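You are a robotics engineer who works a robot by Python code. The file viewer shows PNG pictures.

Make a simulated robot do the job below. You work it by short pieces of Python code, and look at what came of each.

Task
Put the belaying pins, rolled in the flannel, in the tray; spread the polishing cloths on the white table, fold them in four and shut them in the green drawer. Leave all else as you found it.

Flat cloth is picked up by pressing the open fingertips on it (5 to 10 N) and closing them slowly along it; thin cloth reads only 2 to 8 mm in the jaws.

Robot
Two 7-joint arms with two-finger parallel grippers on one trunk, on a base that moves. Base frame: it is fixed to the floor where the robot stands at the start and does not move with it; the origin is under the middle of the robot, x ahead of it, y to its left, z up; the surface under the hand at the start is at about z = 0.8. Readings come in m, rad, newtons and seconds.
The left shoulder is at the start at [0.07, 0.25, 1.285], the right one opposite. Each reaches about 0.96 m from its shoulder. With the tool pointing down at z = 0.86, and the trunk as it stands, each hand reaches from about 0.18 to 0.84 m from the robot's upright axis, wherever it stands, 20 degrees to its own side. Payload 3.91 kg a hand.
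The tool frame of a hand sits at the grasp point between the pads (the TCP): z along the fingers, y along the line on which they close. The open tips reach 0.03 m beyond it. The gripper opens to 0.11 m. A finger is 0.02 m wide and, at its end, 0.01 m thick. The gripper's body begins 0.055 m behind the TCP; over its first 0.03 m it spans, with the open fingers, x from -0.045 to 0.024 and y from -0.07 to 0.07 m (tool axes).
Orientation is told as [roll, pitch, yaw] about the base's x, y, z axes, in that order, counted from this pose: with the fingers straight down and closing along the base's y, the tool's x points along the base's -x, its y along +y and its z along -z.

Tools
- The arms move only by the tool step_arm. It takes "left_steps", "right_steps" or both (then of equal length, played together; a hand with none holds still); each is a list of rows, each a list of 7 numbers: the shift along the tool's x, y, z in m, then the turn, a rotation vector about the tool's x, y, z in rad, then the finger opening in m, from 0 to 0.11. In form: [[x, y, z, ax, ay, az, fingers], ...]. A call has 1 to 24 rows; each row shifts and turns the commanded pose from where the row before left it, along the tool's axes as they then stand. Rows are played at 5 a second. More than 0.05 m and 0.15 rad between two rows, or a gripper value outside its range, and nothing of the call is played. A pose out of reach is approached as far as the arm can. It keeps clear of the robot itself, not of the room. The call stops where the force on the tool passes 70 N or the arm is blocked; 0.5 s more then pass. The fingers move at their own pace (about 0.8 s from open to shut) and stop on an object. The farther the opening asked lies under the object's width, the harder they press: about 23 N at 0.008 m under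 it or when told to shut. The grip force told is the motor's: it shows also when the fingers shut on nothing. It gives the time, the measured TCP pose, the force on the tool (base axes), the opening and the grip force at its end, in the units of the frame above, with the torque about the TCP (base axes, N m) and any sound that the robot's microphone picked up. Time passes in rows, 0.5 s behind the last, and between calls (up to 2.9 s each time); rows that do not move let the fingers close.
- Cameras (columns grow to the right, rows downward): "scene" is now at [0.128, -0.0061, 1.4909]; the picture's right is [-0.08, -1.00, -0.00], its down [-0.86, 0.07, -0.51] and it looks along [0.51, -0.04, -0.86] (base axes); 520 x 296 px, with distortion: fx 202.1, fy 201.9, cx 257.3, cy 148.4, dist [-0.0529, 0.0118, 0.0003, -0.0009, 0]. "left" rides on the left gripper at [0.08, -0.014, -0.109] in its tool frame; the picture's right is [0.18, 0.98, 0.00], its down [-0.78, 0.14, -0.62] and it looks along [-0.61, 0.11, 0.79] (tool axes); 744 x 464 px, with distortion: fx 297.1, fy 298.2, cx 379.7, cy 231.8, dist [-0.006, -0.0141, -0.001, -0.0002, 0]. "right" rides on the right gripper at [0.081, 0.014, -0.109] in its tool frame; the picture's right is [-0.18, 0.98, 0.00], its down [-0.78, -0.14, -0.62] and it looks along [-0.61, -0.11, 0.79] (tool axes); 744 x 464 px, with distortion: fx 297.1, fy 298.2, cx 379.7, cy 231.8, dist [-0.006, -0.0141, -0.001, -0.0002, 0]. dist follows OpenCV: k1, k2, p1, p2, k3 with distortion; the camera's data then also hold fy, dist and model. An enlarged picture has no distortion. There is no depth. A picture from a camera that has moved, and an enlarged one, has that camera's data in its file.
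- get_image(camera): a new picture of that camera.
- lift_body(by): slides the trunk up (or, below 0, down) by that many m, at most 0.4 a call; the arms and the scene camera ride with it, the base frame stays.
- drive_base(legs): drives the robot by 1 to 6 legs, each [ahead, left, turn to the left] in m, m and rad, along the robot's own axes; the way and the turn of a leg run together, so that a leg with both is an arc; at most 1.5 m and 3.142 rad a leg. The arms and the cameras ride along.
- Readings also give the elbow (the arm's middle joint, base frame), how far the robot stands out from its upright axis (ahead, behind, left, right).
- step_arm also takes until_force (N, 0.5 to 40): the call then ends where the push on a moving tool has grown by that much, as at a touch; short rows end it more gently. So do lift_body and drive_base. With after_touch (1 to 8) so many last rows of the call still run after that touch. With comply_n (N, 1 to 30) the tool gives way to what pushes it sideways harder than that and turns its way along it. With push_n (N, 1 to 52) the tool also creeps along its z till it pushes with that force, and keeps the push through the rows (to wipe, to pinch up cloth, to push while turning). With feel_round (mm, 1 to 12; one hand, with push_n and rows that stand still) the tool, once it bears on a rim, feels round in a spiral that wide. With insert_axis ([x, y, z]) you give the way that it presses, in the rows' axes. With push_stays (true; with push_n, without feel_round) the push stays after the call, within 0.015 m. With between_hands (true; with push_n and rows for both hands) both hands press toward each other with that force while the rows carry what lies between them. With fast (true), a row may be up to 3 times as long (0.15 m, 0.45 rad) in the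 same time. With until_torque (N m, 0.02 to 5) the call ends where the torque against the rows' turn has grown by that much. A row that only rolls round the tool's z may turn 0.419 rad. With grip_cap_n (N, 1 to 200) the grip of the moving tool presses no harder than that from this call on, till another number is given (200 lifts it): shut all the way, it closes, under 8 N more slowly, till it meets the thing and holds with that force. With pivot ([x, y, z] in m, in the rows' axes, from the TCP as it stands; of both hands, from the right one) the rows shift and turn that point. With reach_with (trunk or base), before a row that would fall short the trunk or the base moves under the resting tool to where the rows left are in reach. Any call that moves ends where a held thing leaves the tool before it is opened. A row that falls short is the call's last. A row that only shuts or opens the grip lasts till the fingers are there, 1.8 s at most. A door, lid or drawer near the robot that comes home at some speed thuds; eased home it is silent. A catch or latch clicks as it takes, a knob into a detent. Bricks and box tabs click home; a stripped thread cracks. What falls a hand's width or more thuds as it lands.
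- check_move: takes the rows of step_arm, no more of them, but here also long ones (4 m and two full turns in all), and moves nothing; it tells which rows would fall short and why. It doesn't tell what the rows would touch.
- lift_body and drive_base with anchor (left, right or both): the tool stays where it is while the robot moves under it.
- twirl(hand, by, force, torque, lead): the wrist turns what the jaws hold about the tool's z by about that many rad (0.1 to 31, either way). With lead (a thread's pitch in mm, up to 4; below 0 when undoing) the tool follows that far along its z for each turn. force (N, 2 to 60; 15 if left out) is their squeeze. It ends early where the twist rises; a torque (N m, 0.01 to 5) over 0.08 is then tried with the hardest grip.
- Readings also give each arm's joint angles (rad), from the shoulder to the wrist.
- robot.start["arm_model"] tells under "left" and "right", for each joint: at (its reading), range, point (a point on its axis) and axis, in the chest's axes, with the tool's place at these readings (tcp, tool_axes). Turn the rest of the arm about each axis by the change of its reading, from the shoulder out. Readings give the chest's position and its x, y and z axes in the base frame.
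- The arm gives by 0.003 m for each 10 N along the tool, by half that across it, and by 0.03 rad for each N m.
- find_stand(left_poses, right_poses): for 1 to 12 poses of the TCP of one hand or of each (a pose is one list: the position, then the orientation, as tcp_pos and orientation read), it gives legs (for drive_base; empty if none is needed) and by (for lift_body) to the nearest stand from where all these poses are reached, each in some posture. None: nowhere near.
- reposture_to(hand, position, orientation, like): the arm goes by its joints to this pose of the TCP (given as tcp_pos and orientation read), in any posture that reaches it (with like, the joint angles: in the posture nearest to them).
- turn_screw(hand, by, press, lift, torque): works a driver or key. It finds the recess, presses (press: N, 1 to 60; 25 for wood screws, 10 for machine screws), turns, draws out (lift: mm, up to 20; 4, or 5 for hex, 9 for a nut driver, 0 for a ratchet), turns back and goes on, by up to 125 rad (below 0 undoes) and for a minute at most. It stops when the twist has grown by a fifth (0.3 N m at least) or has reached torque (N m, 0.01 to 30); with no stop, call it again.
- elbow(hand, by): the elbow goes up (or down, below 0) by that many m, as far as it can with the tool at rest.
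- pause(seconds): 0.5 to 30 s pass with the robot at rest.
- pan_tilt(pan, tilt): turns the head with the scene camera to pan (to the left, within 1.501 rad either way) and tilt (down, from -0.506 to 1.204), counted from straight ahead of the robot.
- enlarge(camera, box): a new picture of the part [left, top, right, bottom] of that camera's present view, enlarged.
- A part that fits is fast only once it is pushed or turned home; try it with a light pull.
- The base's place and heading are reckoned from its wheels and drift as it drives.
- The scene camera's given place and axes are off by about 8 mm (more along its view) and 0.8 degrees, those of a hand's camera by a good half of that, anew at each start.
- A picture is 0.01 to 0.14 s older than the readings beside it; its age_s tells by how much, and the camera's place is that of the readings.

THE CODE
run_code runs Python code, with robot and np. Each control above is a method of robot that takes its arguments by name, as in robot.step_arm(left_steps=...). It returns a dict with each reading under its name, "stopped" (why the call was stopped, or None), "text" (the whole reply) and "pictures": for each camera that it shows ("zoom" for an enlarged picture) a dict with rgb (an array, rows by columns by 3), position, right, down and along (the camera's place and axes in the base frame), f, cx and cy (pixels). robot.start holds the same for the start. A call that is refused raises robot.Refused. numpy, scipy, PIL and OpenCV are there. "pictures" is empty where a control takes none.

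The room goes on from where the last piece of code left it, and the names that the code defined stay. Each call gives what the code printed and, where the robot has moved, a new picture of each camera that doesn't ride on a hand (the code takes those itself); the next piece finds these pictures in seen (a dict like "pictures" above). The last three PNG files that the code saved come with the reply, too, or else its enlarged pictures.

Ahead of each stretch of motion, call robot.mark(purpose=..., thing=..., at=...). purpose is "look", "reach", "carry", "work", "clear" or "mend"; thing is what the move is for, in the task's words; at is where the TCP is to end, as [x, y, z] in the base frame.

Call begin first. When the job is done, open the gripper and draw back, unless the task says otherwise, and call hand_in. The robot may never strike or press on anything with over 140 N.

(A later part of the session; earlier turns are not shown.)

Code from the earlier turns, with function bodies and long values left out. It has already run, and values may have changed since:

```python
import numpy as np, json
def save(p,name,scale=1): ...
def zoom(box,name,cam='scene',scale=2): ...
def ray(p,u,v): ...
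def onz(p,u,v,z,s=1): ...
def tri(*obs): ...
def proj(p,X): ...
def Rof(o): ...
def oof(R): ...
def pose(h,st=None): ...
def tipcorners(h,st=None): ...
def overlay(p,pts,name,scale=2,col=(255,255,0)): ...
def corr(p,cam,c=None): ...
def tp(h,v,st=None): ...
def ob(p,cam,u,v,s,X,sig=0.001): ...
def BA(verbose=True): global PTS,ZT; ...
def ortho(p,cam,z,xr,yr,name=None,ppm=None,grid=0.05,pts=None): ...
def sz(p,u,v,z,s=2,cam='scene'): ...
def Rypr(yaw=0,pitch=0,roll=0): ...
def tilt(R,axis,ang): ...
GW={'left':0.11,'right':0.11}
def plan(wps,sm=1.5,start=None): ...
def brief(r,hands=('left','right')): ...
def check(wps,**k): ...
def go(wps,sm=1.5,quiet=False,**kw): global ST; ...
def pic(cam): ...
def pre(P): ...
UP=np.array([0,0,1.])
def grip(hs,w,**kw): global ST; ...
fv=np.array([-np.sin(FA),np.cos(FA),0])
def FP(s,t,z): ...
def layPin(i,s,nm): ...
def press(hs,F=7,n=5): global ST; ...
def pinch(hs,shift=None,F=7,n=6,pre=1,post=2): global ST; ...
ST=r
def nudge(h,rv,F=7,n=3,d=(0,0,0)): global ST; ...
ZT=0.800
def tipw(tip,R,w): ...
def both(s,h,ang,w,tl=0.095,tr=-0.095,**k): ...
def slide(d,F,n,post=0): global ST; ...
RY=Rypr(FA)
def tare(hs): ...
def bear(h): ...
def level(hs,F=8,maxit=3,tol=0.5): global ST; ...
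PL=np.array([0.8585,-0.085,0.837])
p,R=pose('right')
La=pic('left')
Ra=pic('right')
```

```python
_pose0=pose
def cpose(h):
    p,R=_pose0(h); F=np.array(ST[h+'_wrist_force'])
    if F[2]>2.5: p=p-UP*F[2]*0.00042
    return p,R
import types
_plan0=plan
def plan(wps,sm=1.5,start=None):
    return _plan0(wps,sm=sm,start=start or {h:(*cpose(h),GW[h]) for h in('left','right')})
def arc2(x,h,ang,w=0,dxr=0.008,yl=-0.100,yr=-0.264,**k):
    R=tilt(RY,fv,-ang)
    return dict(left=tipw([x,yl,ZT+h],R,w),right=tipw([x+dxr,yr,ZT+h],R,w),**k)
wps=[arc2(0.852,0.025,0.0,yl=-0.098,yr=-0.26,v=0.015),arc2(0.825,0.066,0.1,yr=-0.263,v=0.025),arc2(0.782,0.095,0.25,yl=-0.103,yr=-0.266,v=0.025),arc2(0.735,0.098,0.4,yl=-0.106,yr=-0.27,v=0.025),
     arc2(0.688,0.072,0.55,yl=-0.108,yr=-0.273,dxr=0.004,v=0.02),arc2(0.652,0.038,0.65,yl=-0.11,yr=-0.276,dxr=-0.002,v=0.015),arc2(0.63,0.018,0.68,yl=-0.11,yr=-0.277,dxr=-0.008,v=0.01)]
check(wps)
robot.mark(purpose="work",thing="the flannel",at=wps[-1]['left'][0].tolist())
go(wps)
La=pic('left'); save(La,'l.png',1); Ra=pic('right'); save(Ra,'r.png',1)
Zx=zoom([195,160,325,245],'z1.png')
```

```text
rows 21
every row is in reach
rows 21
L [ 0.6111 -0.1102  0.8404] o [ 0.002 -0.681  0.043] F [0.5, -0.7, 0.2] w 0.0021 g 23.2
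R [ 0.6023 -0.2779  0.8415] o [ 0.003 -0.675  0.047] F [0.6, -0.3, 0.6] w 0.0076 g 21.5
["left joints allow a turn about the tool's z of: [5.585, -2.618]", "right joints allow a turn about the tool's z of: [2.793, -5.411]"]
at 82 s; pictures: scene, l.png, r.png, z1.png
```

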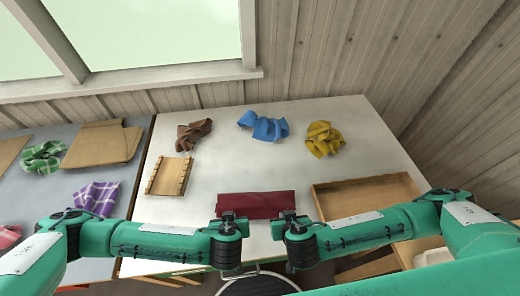

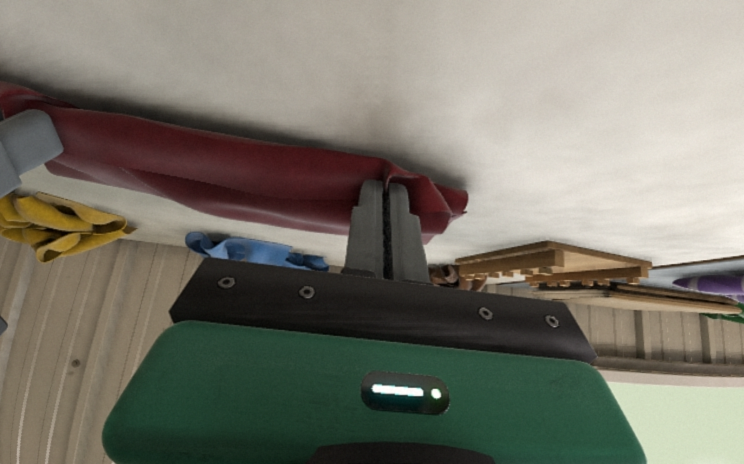

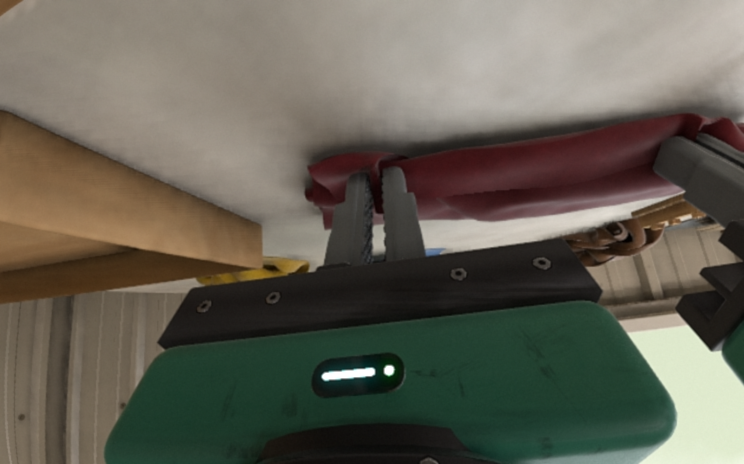

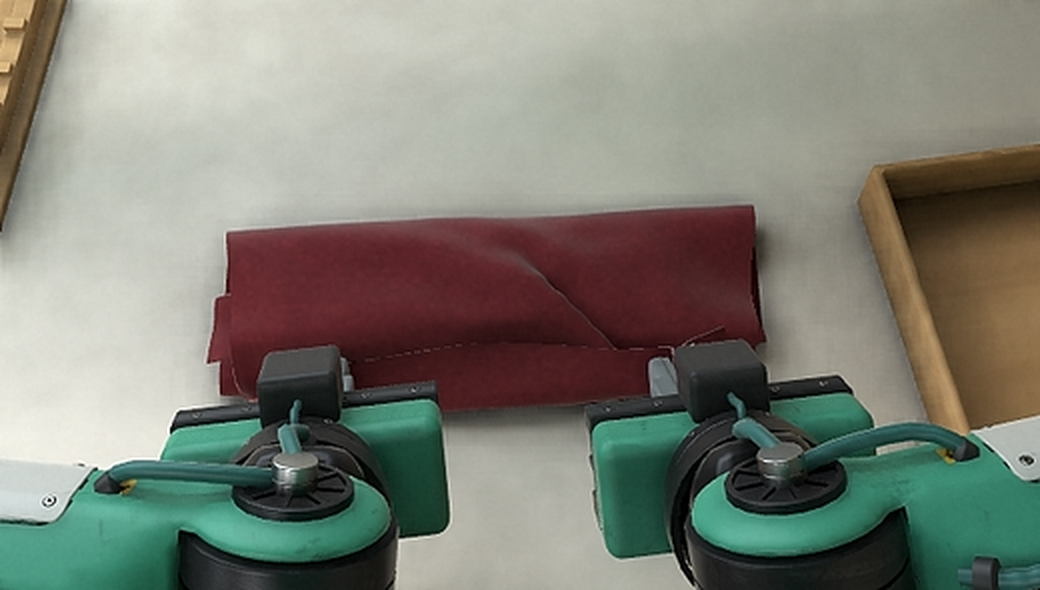

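```python
ortho(Zx,'scene',0.82,[0.56,0.76],[-0.36,-0.02],'z1.png',grid=0.02)
_=zoom([150,100,500,280],'z2.png',cam='left',scale=1.5)
_=zoom([280,90,630,270],'z3.png',cam='right',scale=1.5)
```

```text
at 82 s; pictures: z1.png, z2.png, z3.png
```

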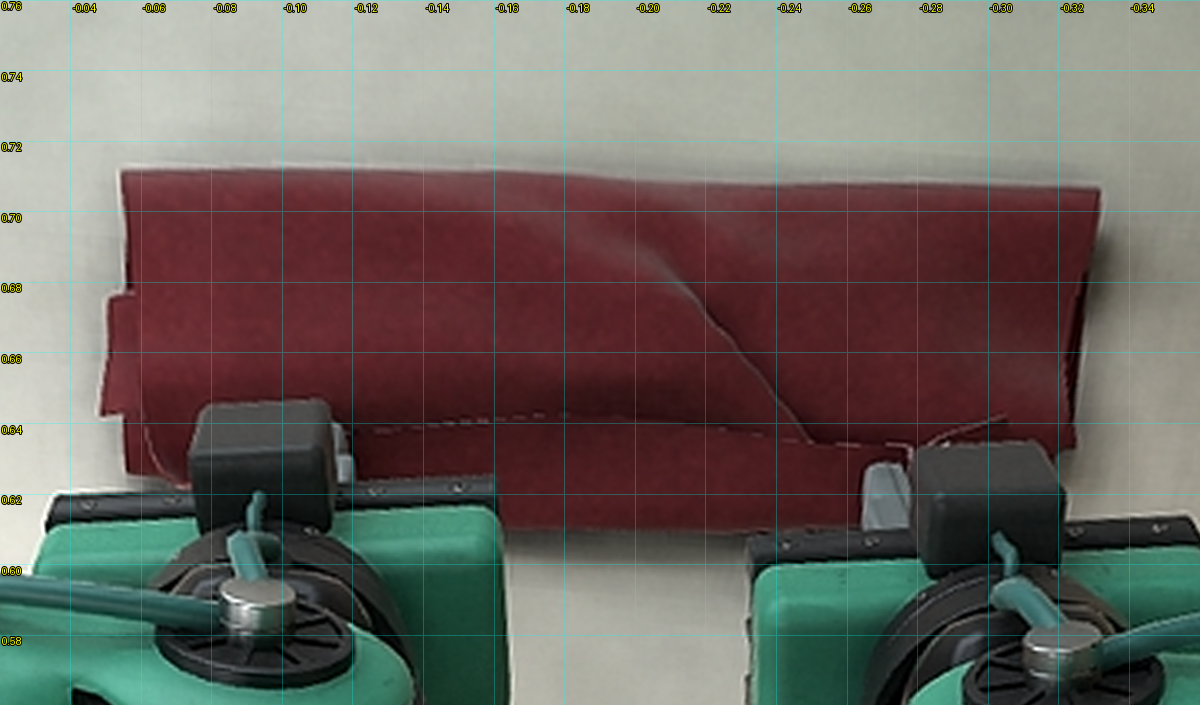

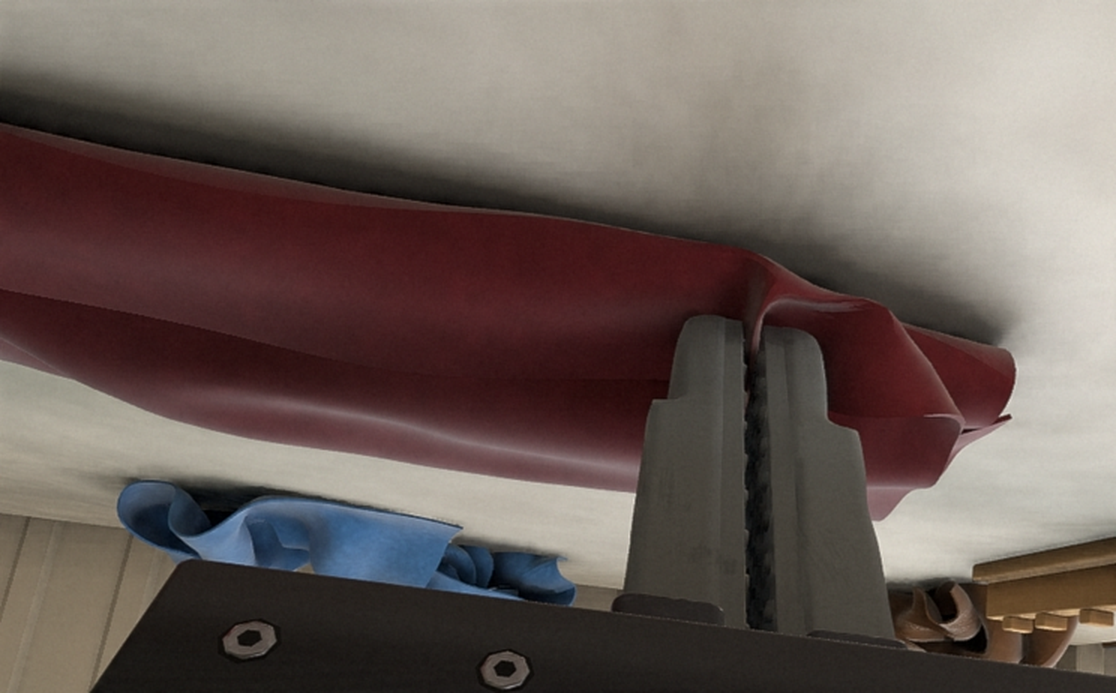

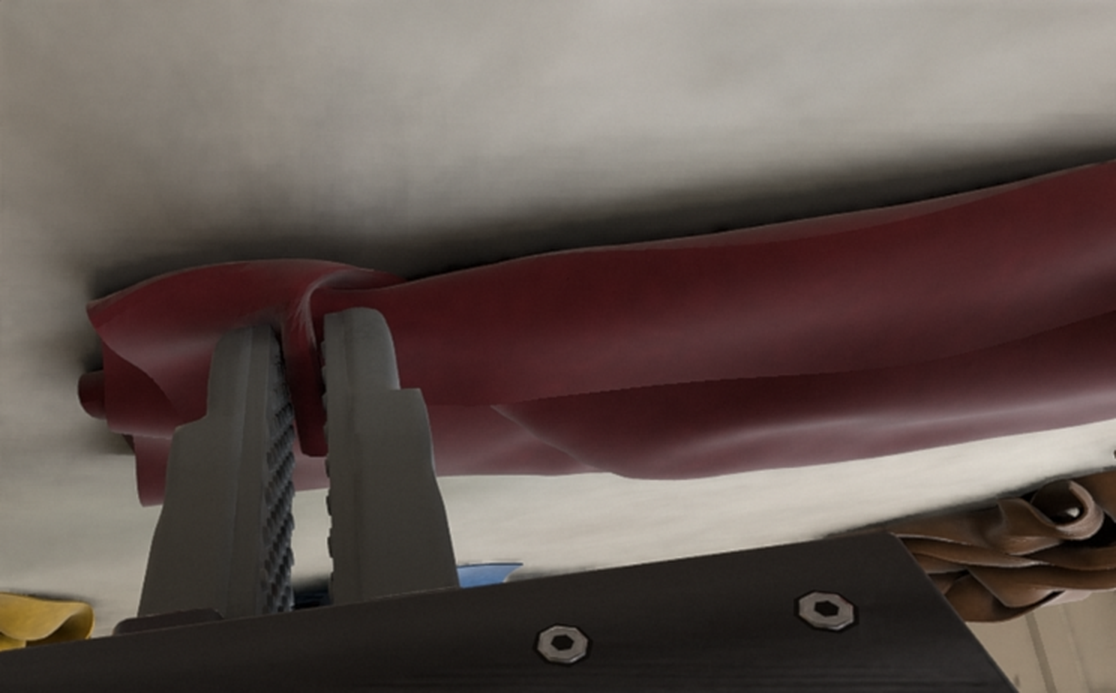

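```python
wps=[arc2(0.612,0.021,0.95,yl=-0.11,yr=-0.278,dxr=-0.004,v=0.01),arc2(0.592,0.021,1.30,yl=-0.109,yr=-0.28,dxr=0.0,v=0.01)]
check(wps)
robot.mark(purpose="work",thing="the flannel",at=wps[-1]['left'][0].tolist())
go(wps,until_force=8)
La=pic('left'); save(La,'l.png',1); Ra=pic('right'); save(Ra,'r.png',1)
Zx=zoom([195,170,325,255],'z1.png');ortho(Zx,'scene',0.82,[0.54,0.76],[-0.36,-0.02],'z1.png',grid=0.02)
```

```text
rows 7
every row is in reach
rows 7
L [ 0.5625 -0.1101  0.8291] o [ 0.009 -1.303  0.04 ] F [0.2, -1.7, -0.1] w 0.0021 g 23.1
R [ 0.563  -0.2808  0.8291] o [-0.002 -1.305  0.049] F [1.2, -0.1, 0.9] w 0.0078 g 21.8
["left joints allow a turn about the tool's z of: [4.887, -1.396]", "right joints allow a turn about the tool's z of: [1.222, -5.061]"]
at 85 s; pictures: scene, l.png, r.png, z1.png
```

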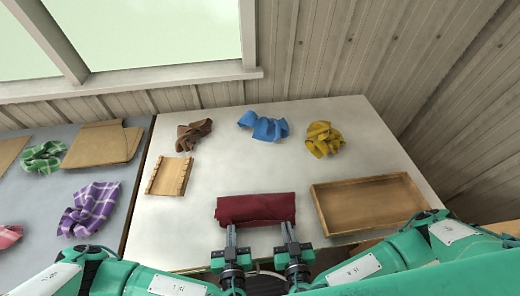

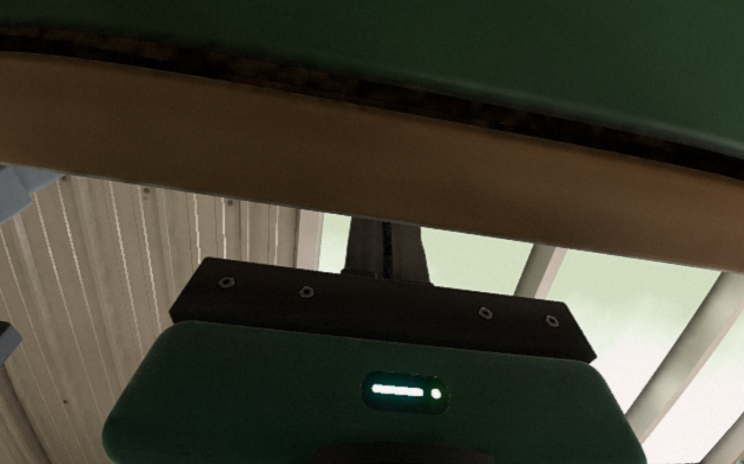

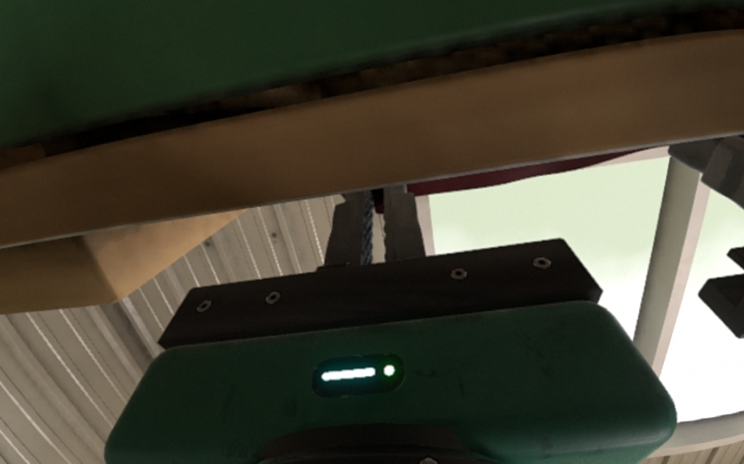

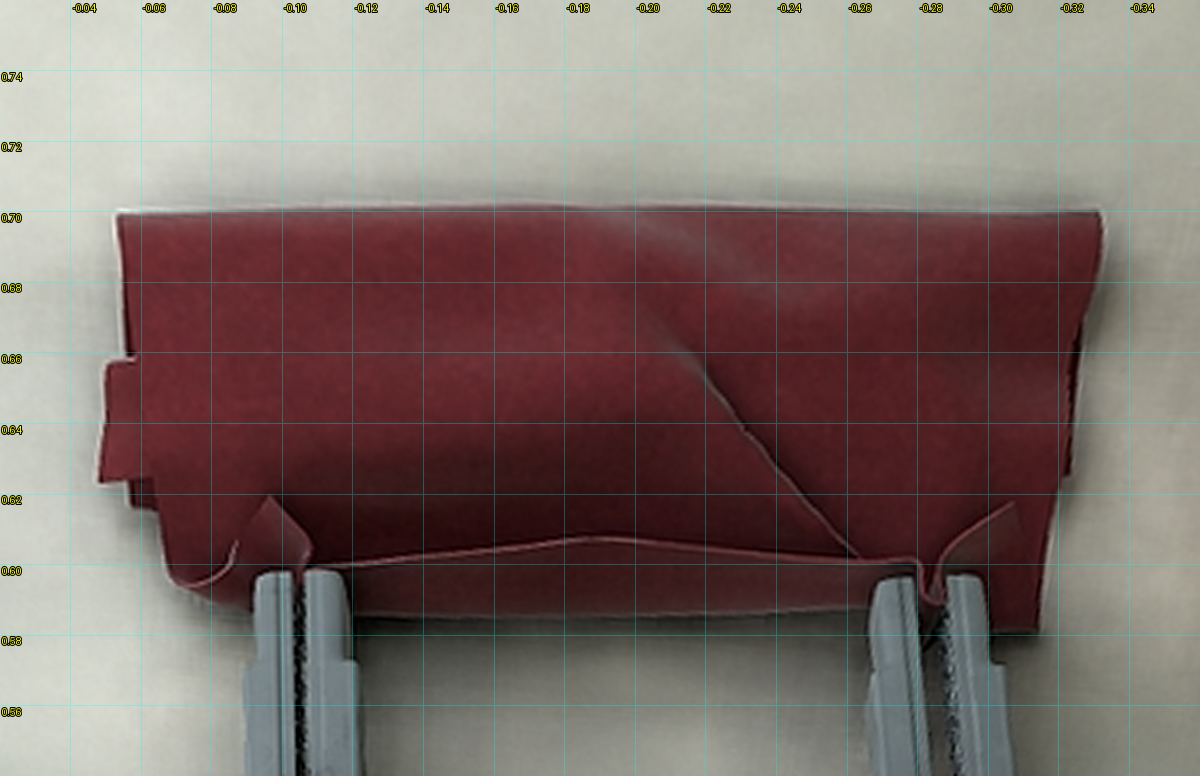

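```python
robot.mark(purpose="clear",thing="the flannel",at=[0.54,-0.11,0.835])
go([arc2(0.588,0.019,1.30,w=0.012,yl=-0.109,yr=-0.28,dxr=0.0,n=2.5),arc2(0.555,0.024,1.28,w=0.03,yl=-0.105,yr=-0.284,dxr=0.004,v=0.012)],sm=1)
Zx=zoom([195,170,325,255],'z1.png');ortho(Zx,'scene',0.81,[0.52,0.74],[-0.36,-0.02],'z1.png',grid=0.02)
```

```text
rows 7
L [ 0.5263 -0.1065  0.8322] o [-0.009 -1.279  0.058] F [0.2, -0.5, -0.3] w 0.03 g 0.0
R [ 0.5308 -0.2864  0.8331] o [ 0.008 -1.283  0.039] F [1.1, -1.0, 0.8] w 0.03 g 0.1
["left joints allow a turn about the tool's z of: [4.887, -1.396]", "right joints allow a turn about the tool's z of: [1.222, -4.887]"]
at 87 s; pictures: scene, z1.png
```

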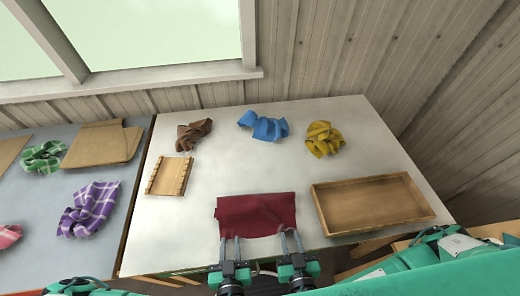

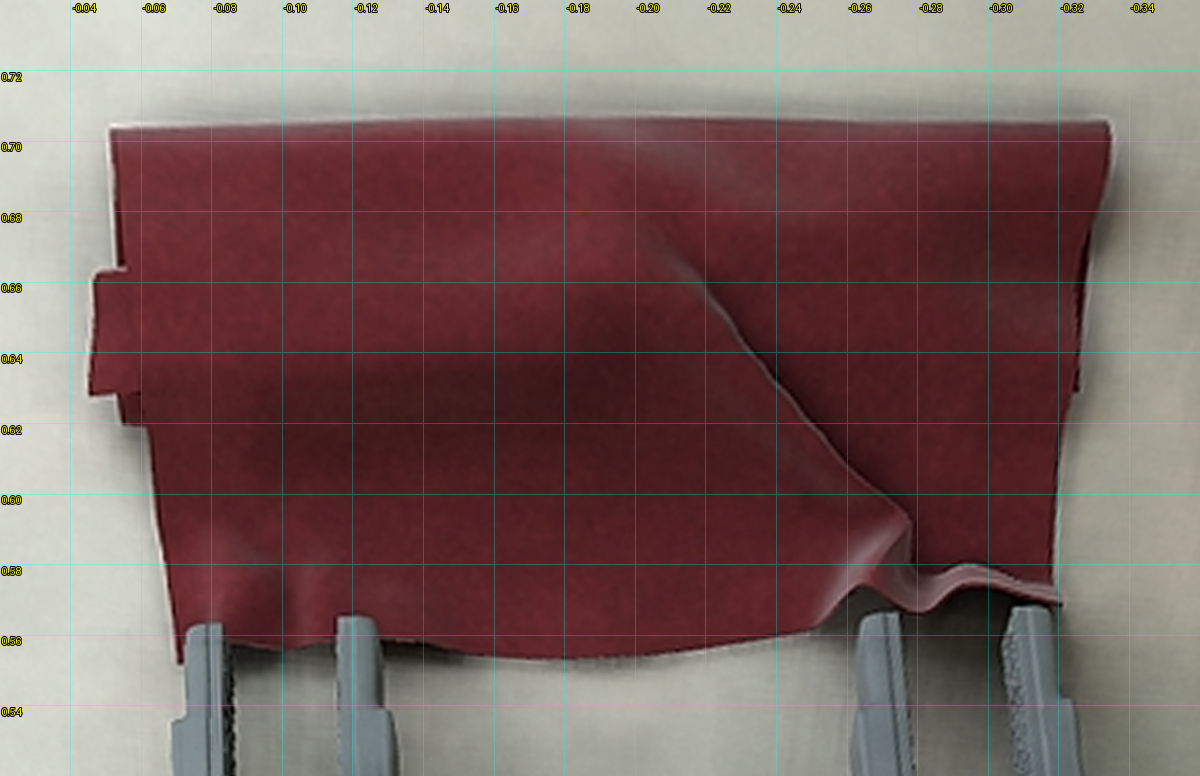

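```python
Zbr=zoom([160,112,230,160],'z1.png',scale=2)
Zbl=zoom([225,102,302,150],'z2.png',scale=2)
Zye=zoom([288,114,362,164],'z3.png',scale=2)
Zt=robot.enlarge(camera='scene',box=[295,160,450,250])['pictures']['zoom']
```

```text
at 87 s; pictures: z1.png, z2.png, z3.png
```

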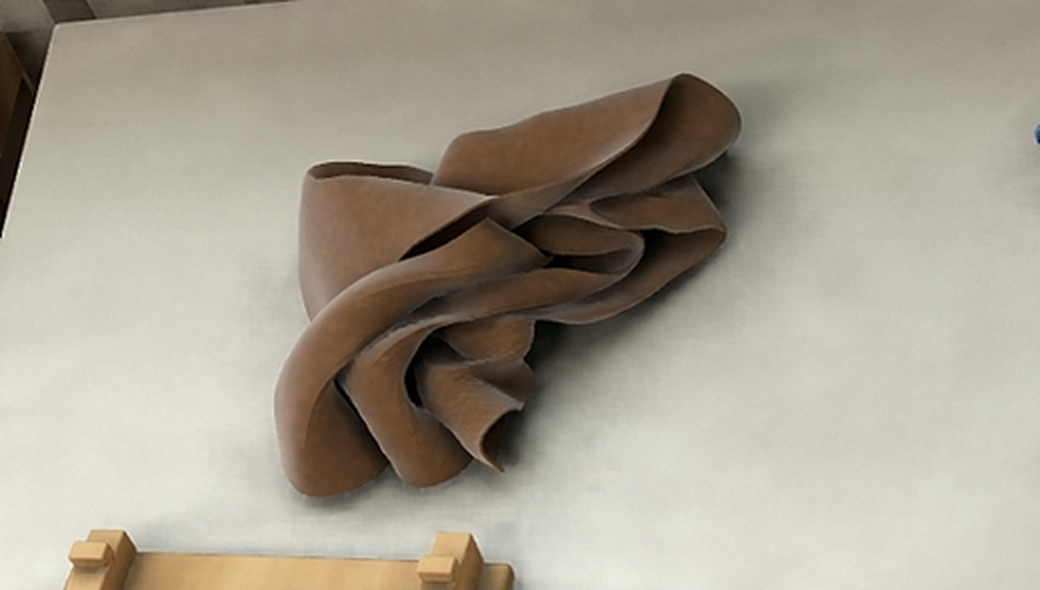

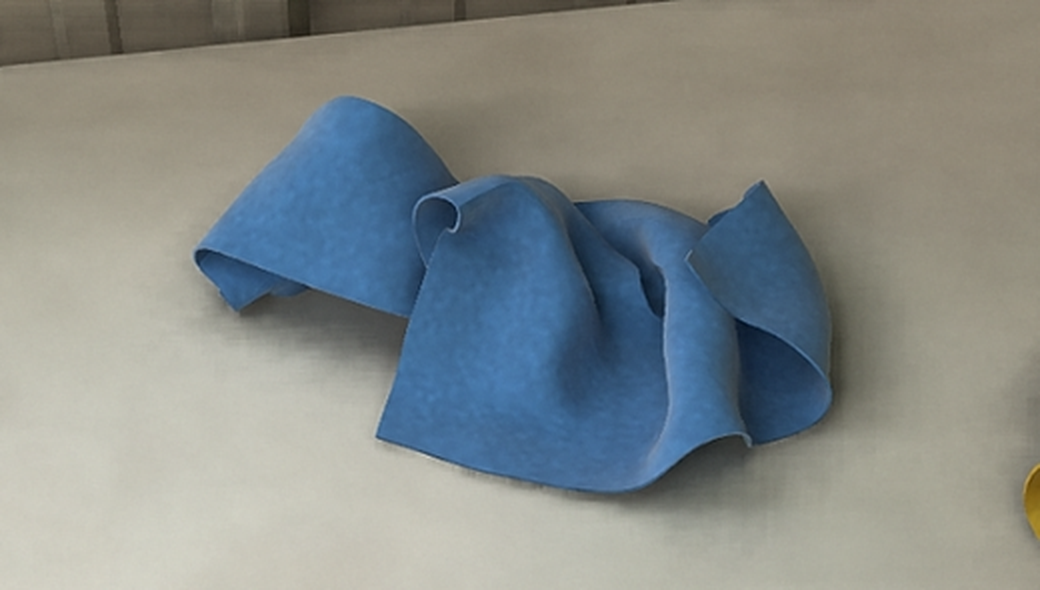

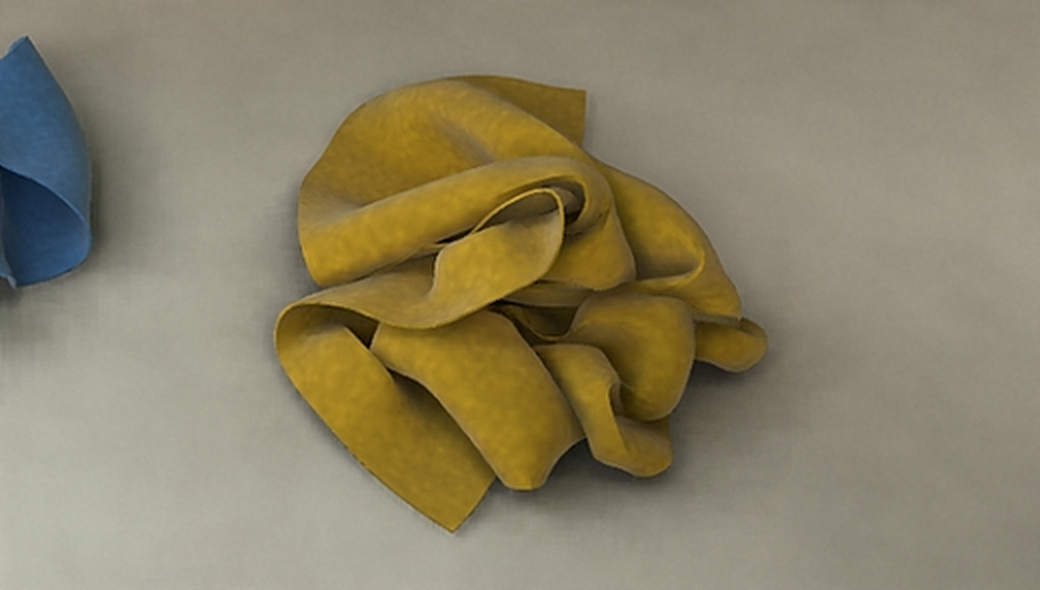

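```python
ortho(Zt,'scene',0.83,[0.50,0.80],[-0.85,-0.36],'z1.png',grid=0.02)
ortho(Zt,'scene',0.806,[0.50,0.80],[-0.85,-0.36],'z2.png',grid=0.02)
```

```text
at 87 s; pictures: z1.png, z2.png
```

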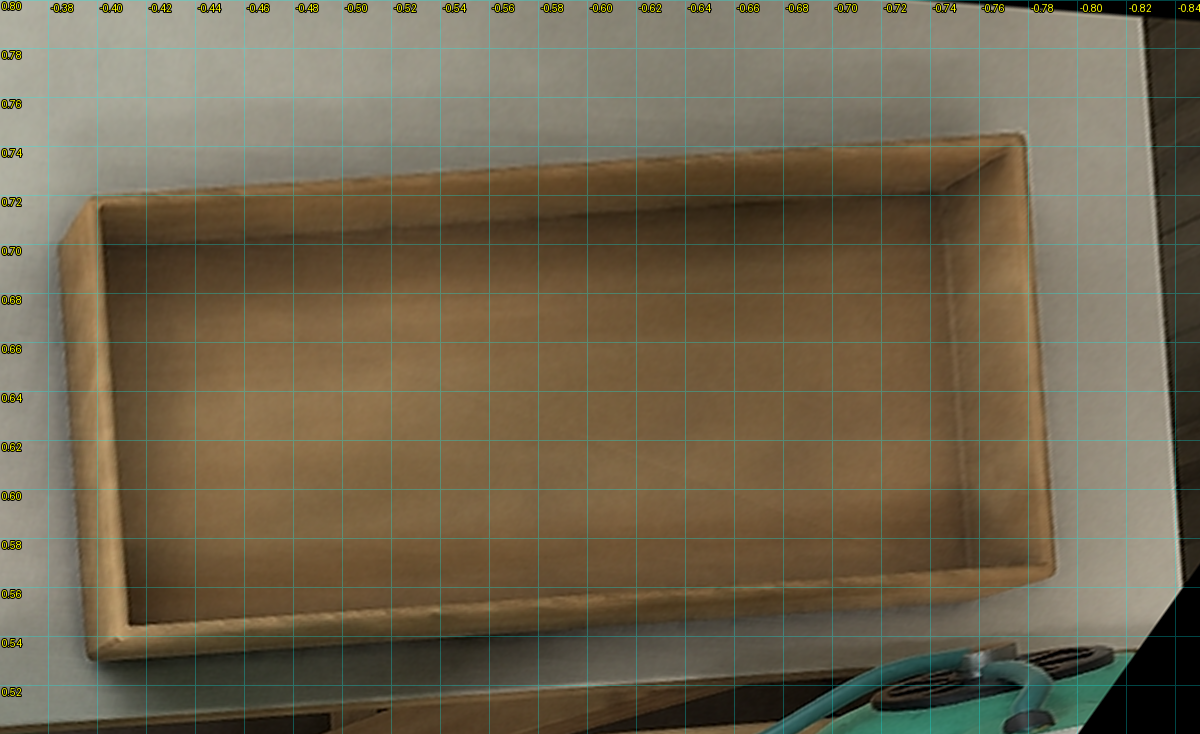

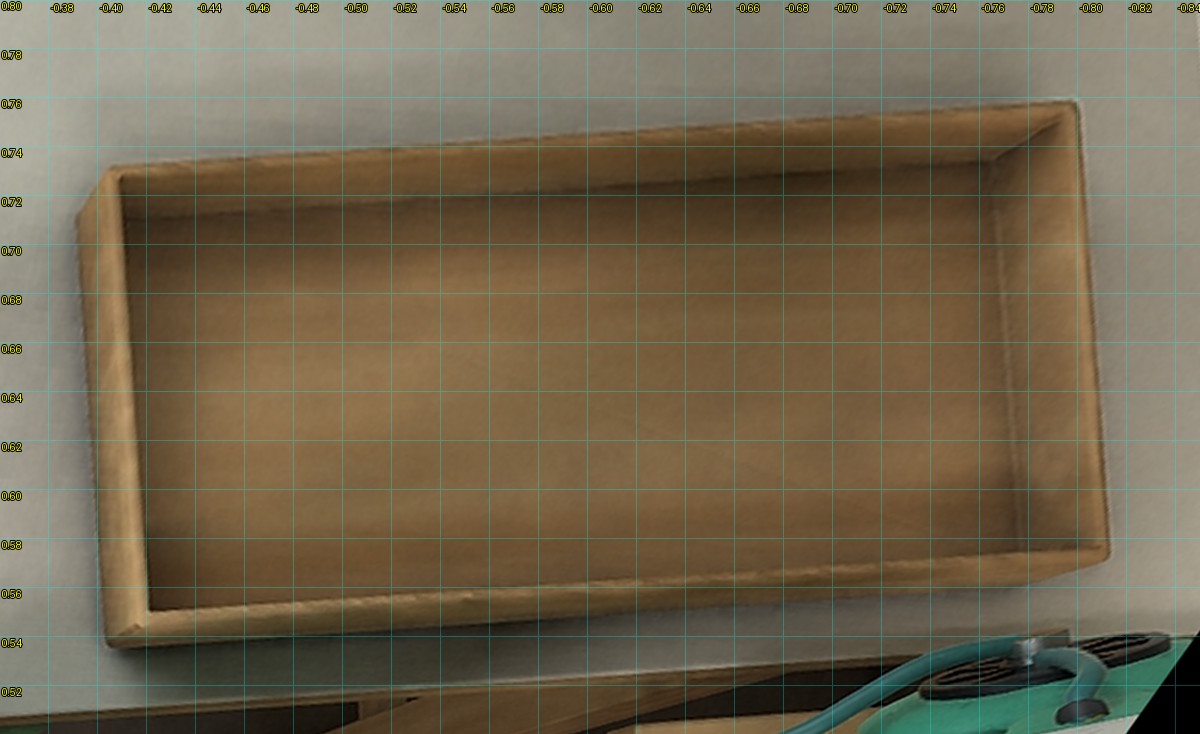

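```python
GP=np.array([0.6615,-0.161,0.837]); RG=Rypr(np.pi/2+0.0)
pl,Rl=pose('left'); pr,Rr=pose('right')
robot.mark(purpose="reach",thing="the belaying pins rolled in the flannel",at=GP.tolist())
wps=[dict(left=(pl+[0,0.02,0.07],tilt(RY,fv,-1.05),0.03),right=(pr+[0,0,0.07],tilt(RY,fv,-1.05),0.04)),
     dict(left=([0.61,0.05,0.97],tilt(RY,fv,-0.6),0.04),right=([0.62,-0.24,0.94],tilt(Rypr(0.6),fv,-0.35),0.09)),
     dict(left=([0.70,0.12,0.99],tilt(Rypr(-0.2),fv,-0.5),0.04),right=(GP+UP*0.06,RG,0.11))]
check(wps); go(wps)
Ra=pic('right'); save(Ra,'r.png',1)
Zx=zoom([195,170,325,255],'z1.png')
```

```text
rows 17
left hand would fall short: row 6, 7, 8, 9 (row 6: joint 4 at its end (1 is at the shoulder); short by 0.007 m and 0.017 rad; another posture of the arm reaches the last pose; with reach_with the robot looks for a place from which the rows are in reach)
rows 17
L [ 0.5699 -0.0167  0.9356] o [-0.004 -0.822  0.045] F [0.1, -0.5, 0.2] w 0.0361 g 0.1
R [ 0.5808 -0.2593  0.9229] o [-0.187 -0.635  0.44 ] F [0.9, -0.5, 0.6] w 0.068 g 0.1
['left hand out of reach, approached as far as the arm can: row 6 (row 6: joint 4 at its end (1 is at the shoulder); short by 0.007 m and 0.017 rad)', "left joints allow a turn about the tool's z of: [5.585, -2.443]", "right joints allow a turn about the tool's z of: [2.967, -5.411]"]
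at 90 s; pictures: scene, r.png, z1.png
```

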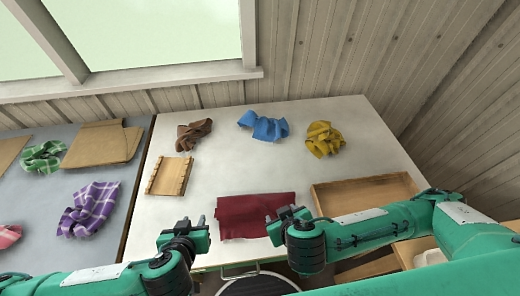

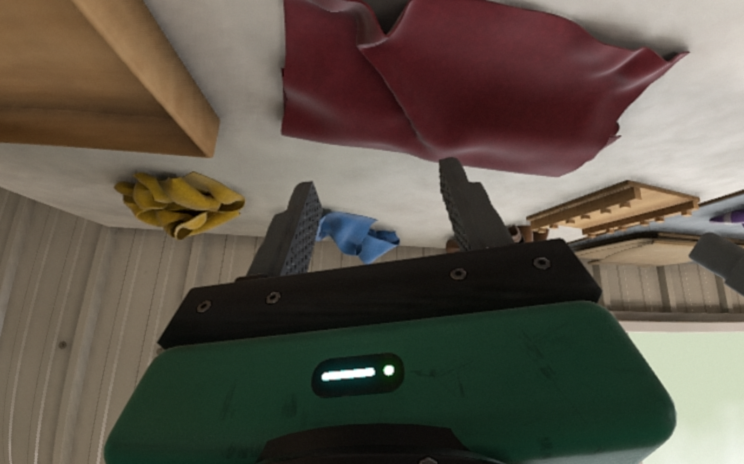

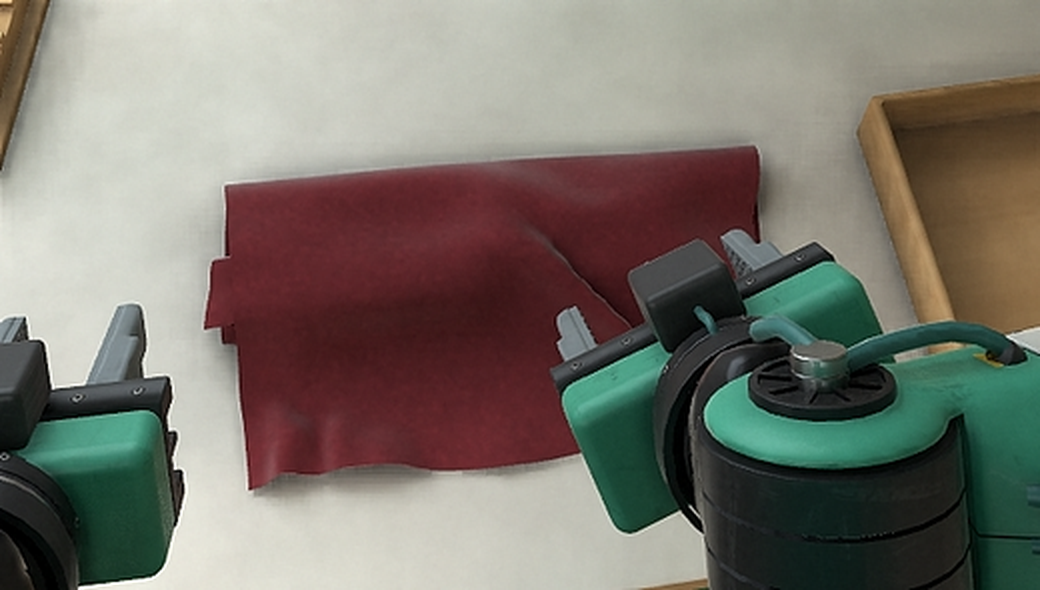

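```python
GW['left']=0.036; GW['right']=0.068
def sgo(wps,**kw):
    rows,_=plan(wps,sm=kw.get('sm',1.5)); 
    t=robot.check_move(**{h+'_steps':rows[h][:24] for h in rows})['text']
    if 'every row is in reach' not in t: print('NOT MOVED:',t); return None
    return go(wps,**kw)
wps=[dict(left=([0.64,0.03,0.96],tilt(RY,fv,-0.6),0.04),right=([0.63,-0.225,0.93],tilt(Rypr(0.8),fv,-0.3),0.09)),
     dict(left=([0.74,0.11,0.98],tilt(Rypr(-0.2),fv,-0.5),0.04),right=(GP+UP*0.055,RG,0.11))]
r=sgo(wps)
Ra=pic('right'); save(Ra,'r.png',1)
Zx=zoom([195,170,325,255],'z1.png')
```

```text
rows 12
L [0.74   0.1113 0.9794] o [ 0.135 -0.48  -0.224] F [-0.1, -0.6, 0.0] w 0.0391 g 0.0
R [ 0.6615 -0.1618  0.891 ] o [0.004 0.    1.567] F [0.1, 0.0, 0.0] w 0.1088 g 0.0
["left joints allow a turn about the tool's z of: [4.538, -3.316]", "right joints allow a turn about the tool's z of: [3.316, -3.142]"]
at 93 s; pictures: scene, r.png, z1.png
```

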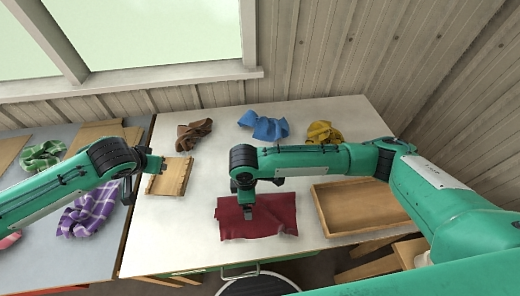

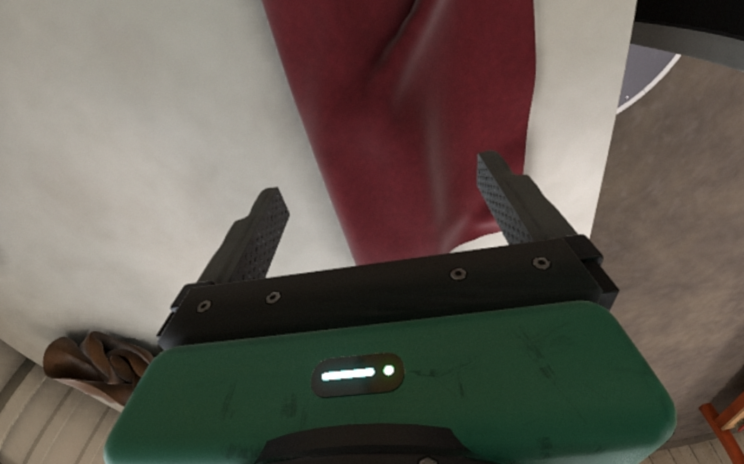

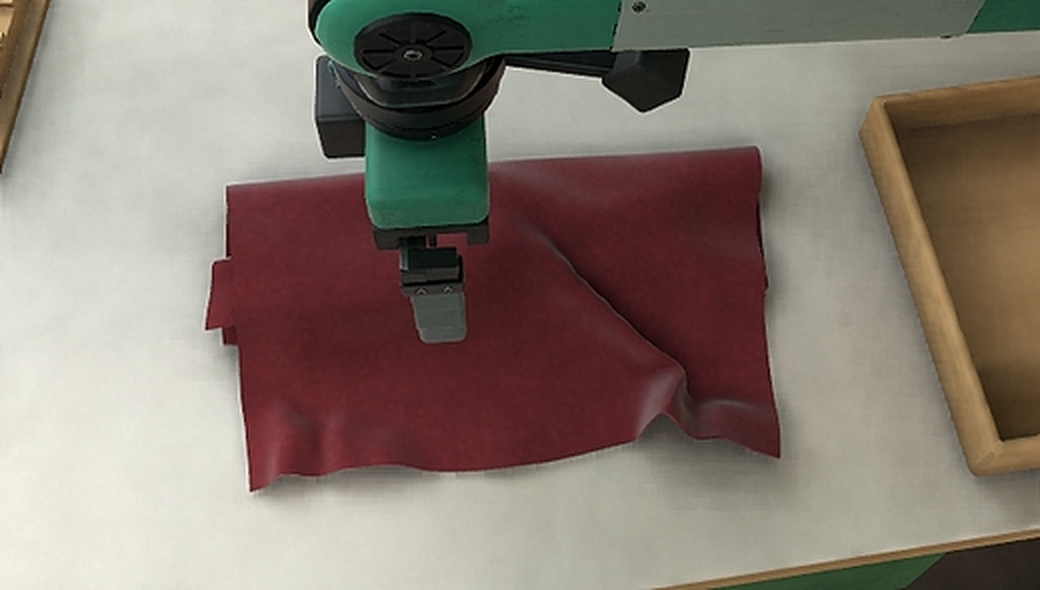

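```python
go([dict(right=(GP+UP*0.025,RG,0.11),v=0.02),dict(right=(GP+[0.0,0,-0.0005],RG,0.11),v=0.01)])
if abs(ST['right_wrist_force'][2])<3:
    r=robot.step_arm(right_steps=[[0,0,0,0,0,0,w] for w in (0.10,0.09,0.082,0.075,0.068,0.06,0.05)]+[[0,0,0,0,0,0,0.0]],grip_cap_n=12); ST=r; GW['right']=0; brief(r,['right'])
Ra=pic('right'); save(Ra,'r.png',1)
Zx=zoom([195,170,325,255],'z1.png')
```

```text
rows 6
R [ 0.6625 -0.1607  0.8373] o [-0.005  0.002  1.574] F [-0.3, -0.2, 0.0] w 0.1088 g 0.2
["right joints allow a turn about the tool's z of: [4.014, -3.316]"]
R [ 0.6618 -0.1612  0.8374] o [0.    0.003 1.574] F [-1.0, -0.3, 1.7] w 0.0496 g 11.3
["right joints allow a turn about the tool's z of: [4.014, -3.316]"]
at 99 s; pictures: scene, r.png, z1.png
```

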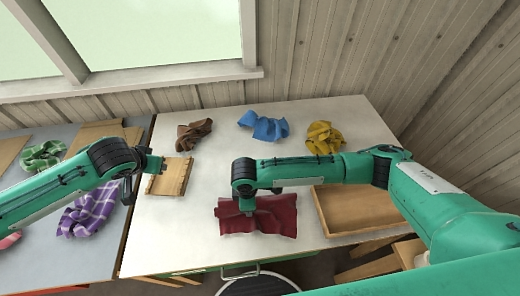

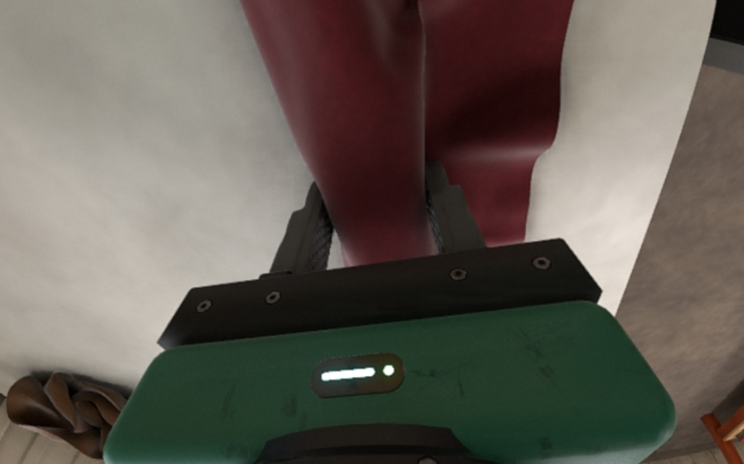

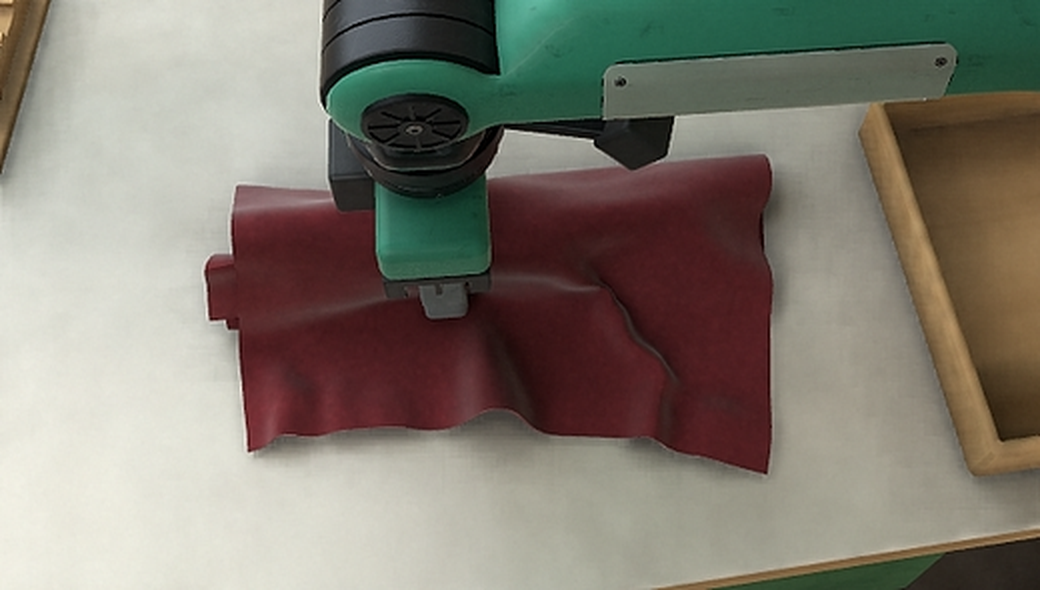

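```python
robot.mark(purpose="carry",thing="the belaying pins rolled in the flannel",at=[0.62,-0.555,0.845])
p,R=pose('right')
go([dict(right=(p+[0,0,0.03],R,0),v=0.012),dict(right=(p+[0.005,-0.02,0.12],R,0),v=0.025)])
Ra=pic('right'); save(Ra,'r.png',1)
La=pic('left'); save(La,'l.png',1)
Zx=zoom([195,150,335,245],'z1.png')
```

```text
rows 8
R [ 0.6665 -0.181   0.9576] o [-0.002  0.005  1.576] F [0.1, 0.0, -1.0] w 0.0496 g 11.1
["right joints allow a turn about the tool's z of: [3.142, -3.142]"]
at 102 s; pictures: scene, r.png, l.png, z1.png
```

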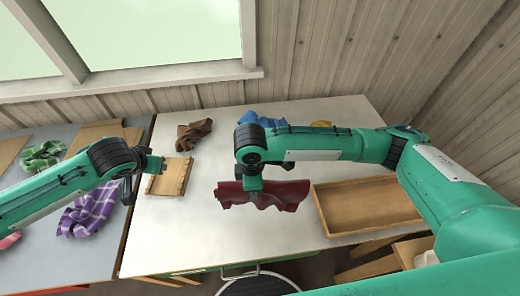

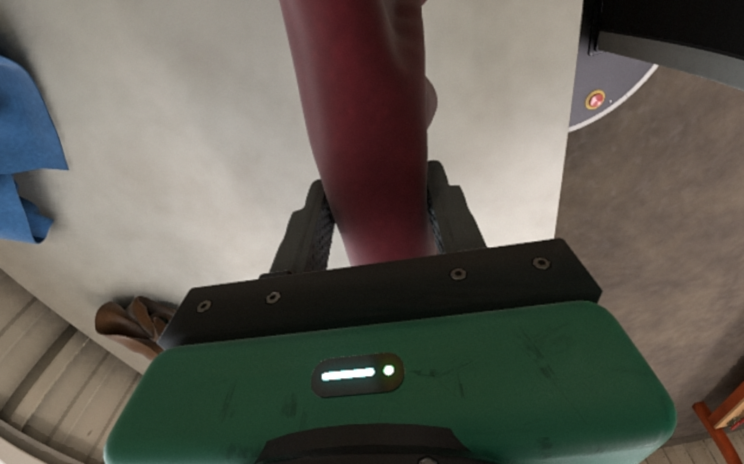

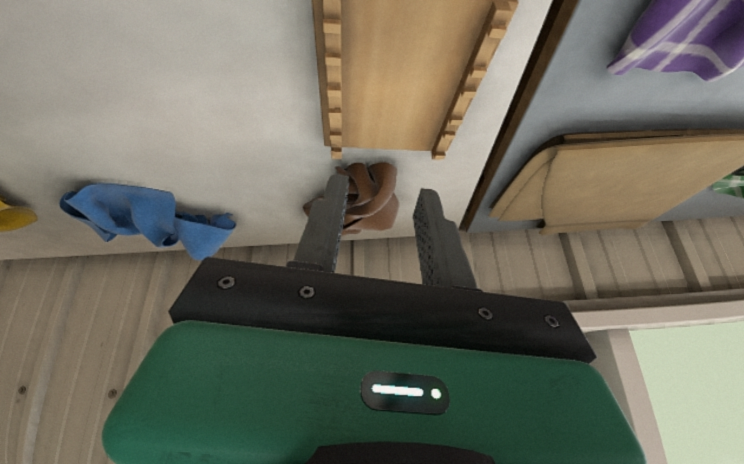

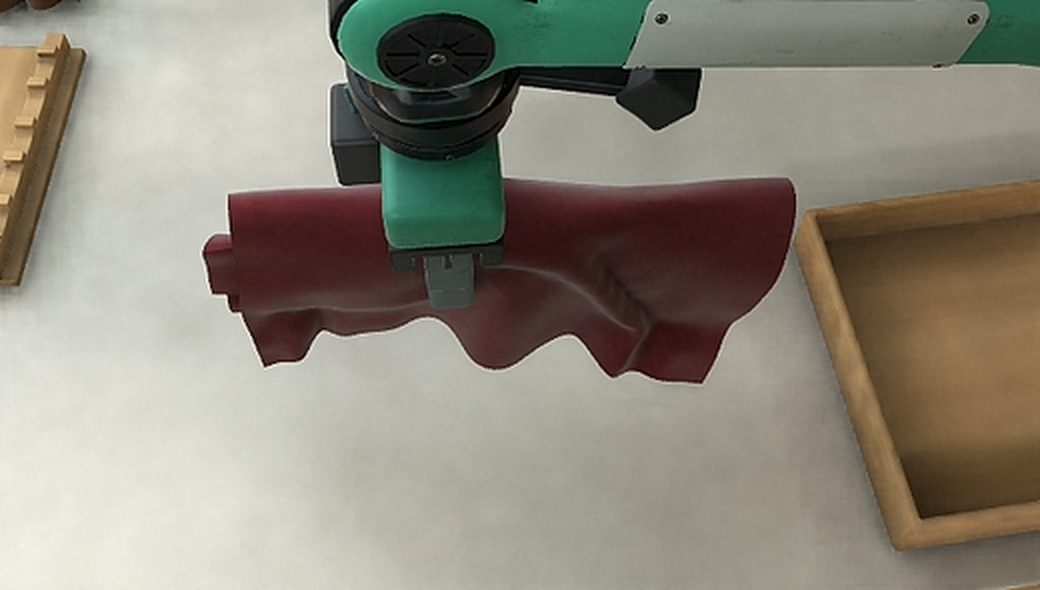

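```python
RT=Rypr(np.pi/2+0.066); tu=np.array([np.cos(.066),np.sin(.066),0])
TC=np.array([0.634,-0.561,0])
def TP(u,z): return TC+tu*u+UP*z
wps=[dict(right=(TP(0.06,0.96)+[-0.005,0.07,0],RT,0),v=0.04),dict(right=(TP(0.068,0.935),RT,0),v=0.025),dict(right=(TP(0.066,0.895),RT,0),v=0.015),dict(right=(TP(0.03,0.872),RT,0),v=0.012)]
r=sgo(wps)
Ra=pic('right'); save(Ra,'r.png',1)
Zx=zoom([300,160,440,245],'z1.png')
```

```text
rows 19
R [ 0.6629 -0.559   0.8707] o [ 0.    -0.002  1.632] F [0.1, -0.3, -1.2] w 0.0496 g 11.0
["right joints allow a turn about the tool's z of: [3.84, -2.269]"]
at 107 s; pictures: scene, r.png, z1.png
```

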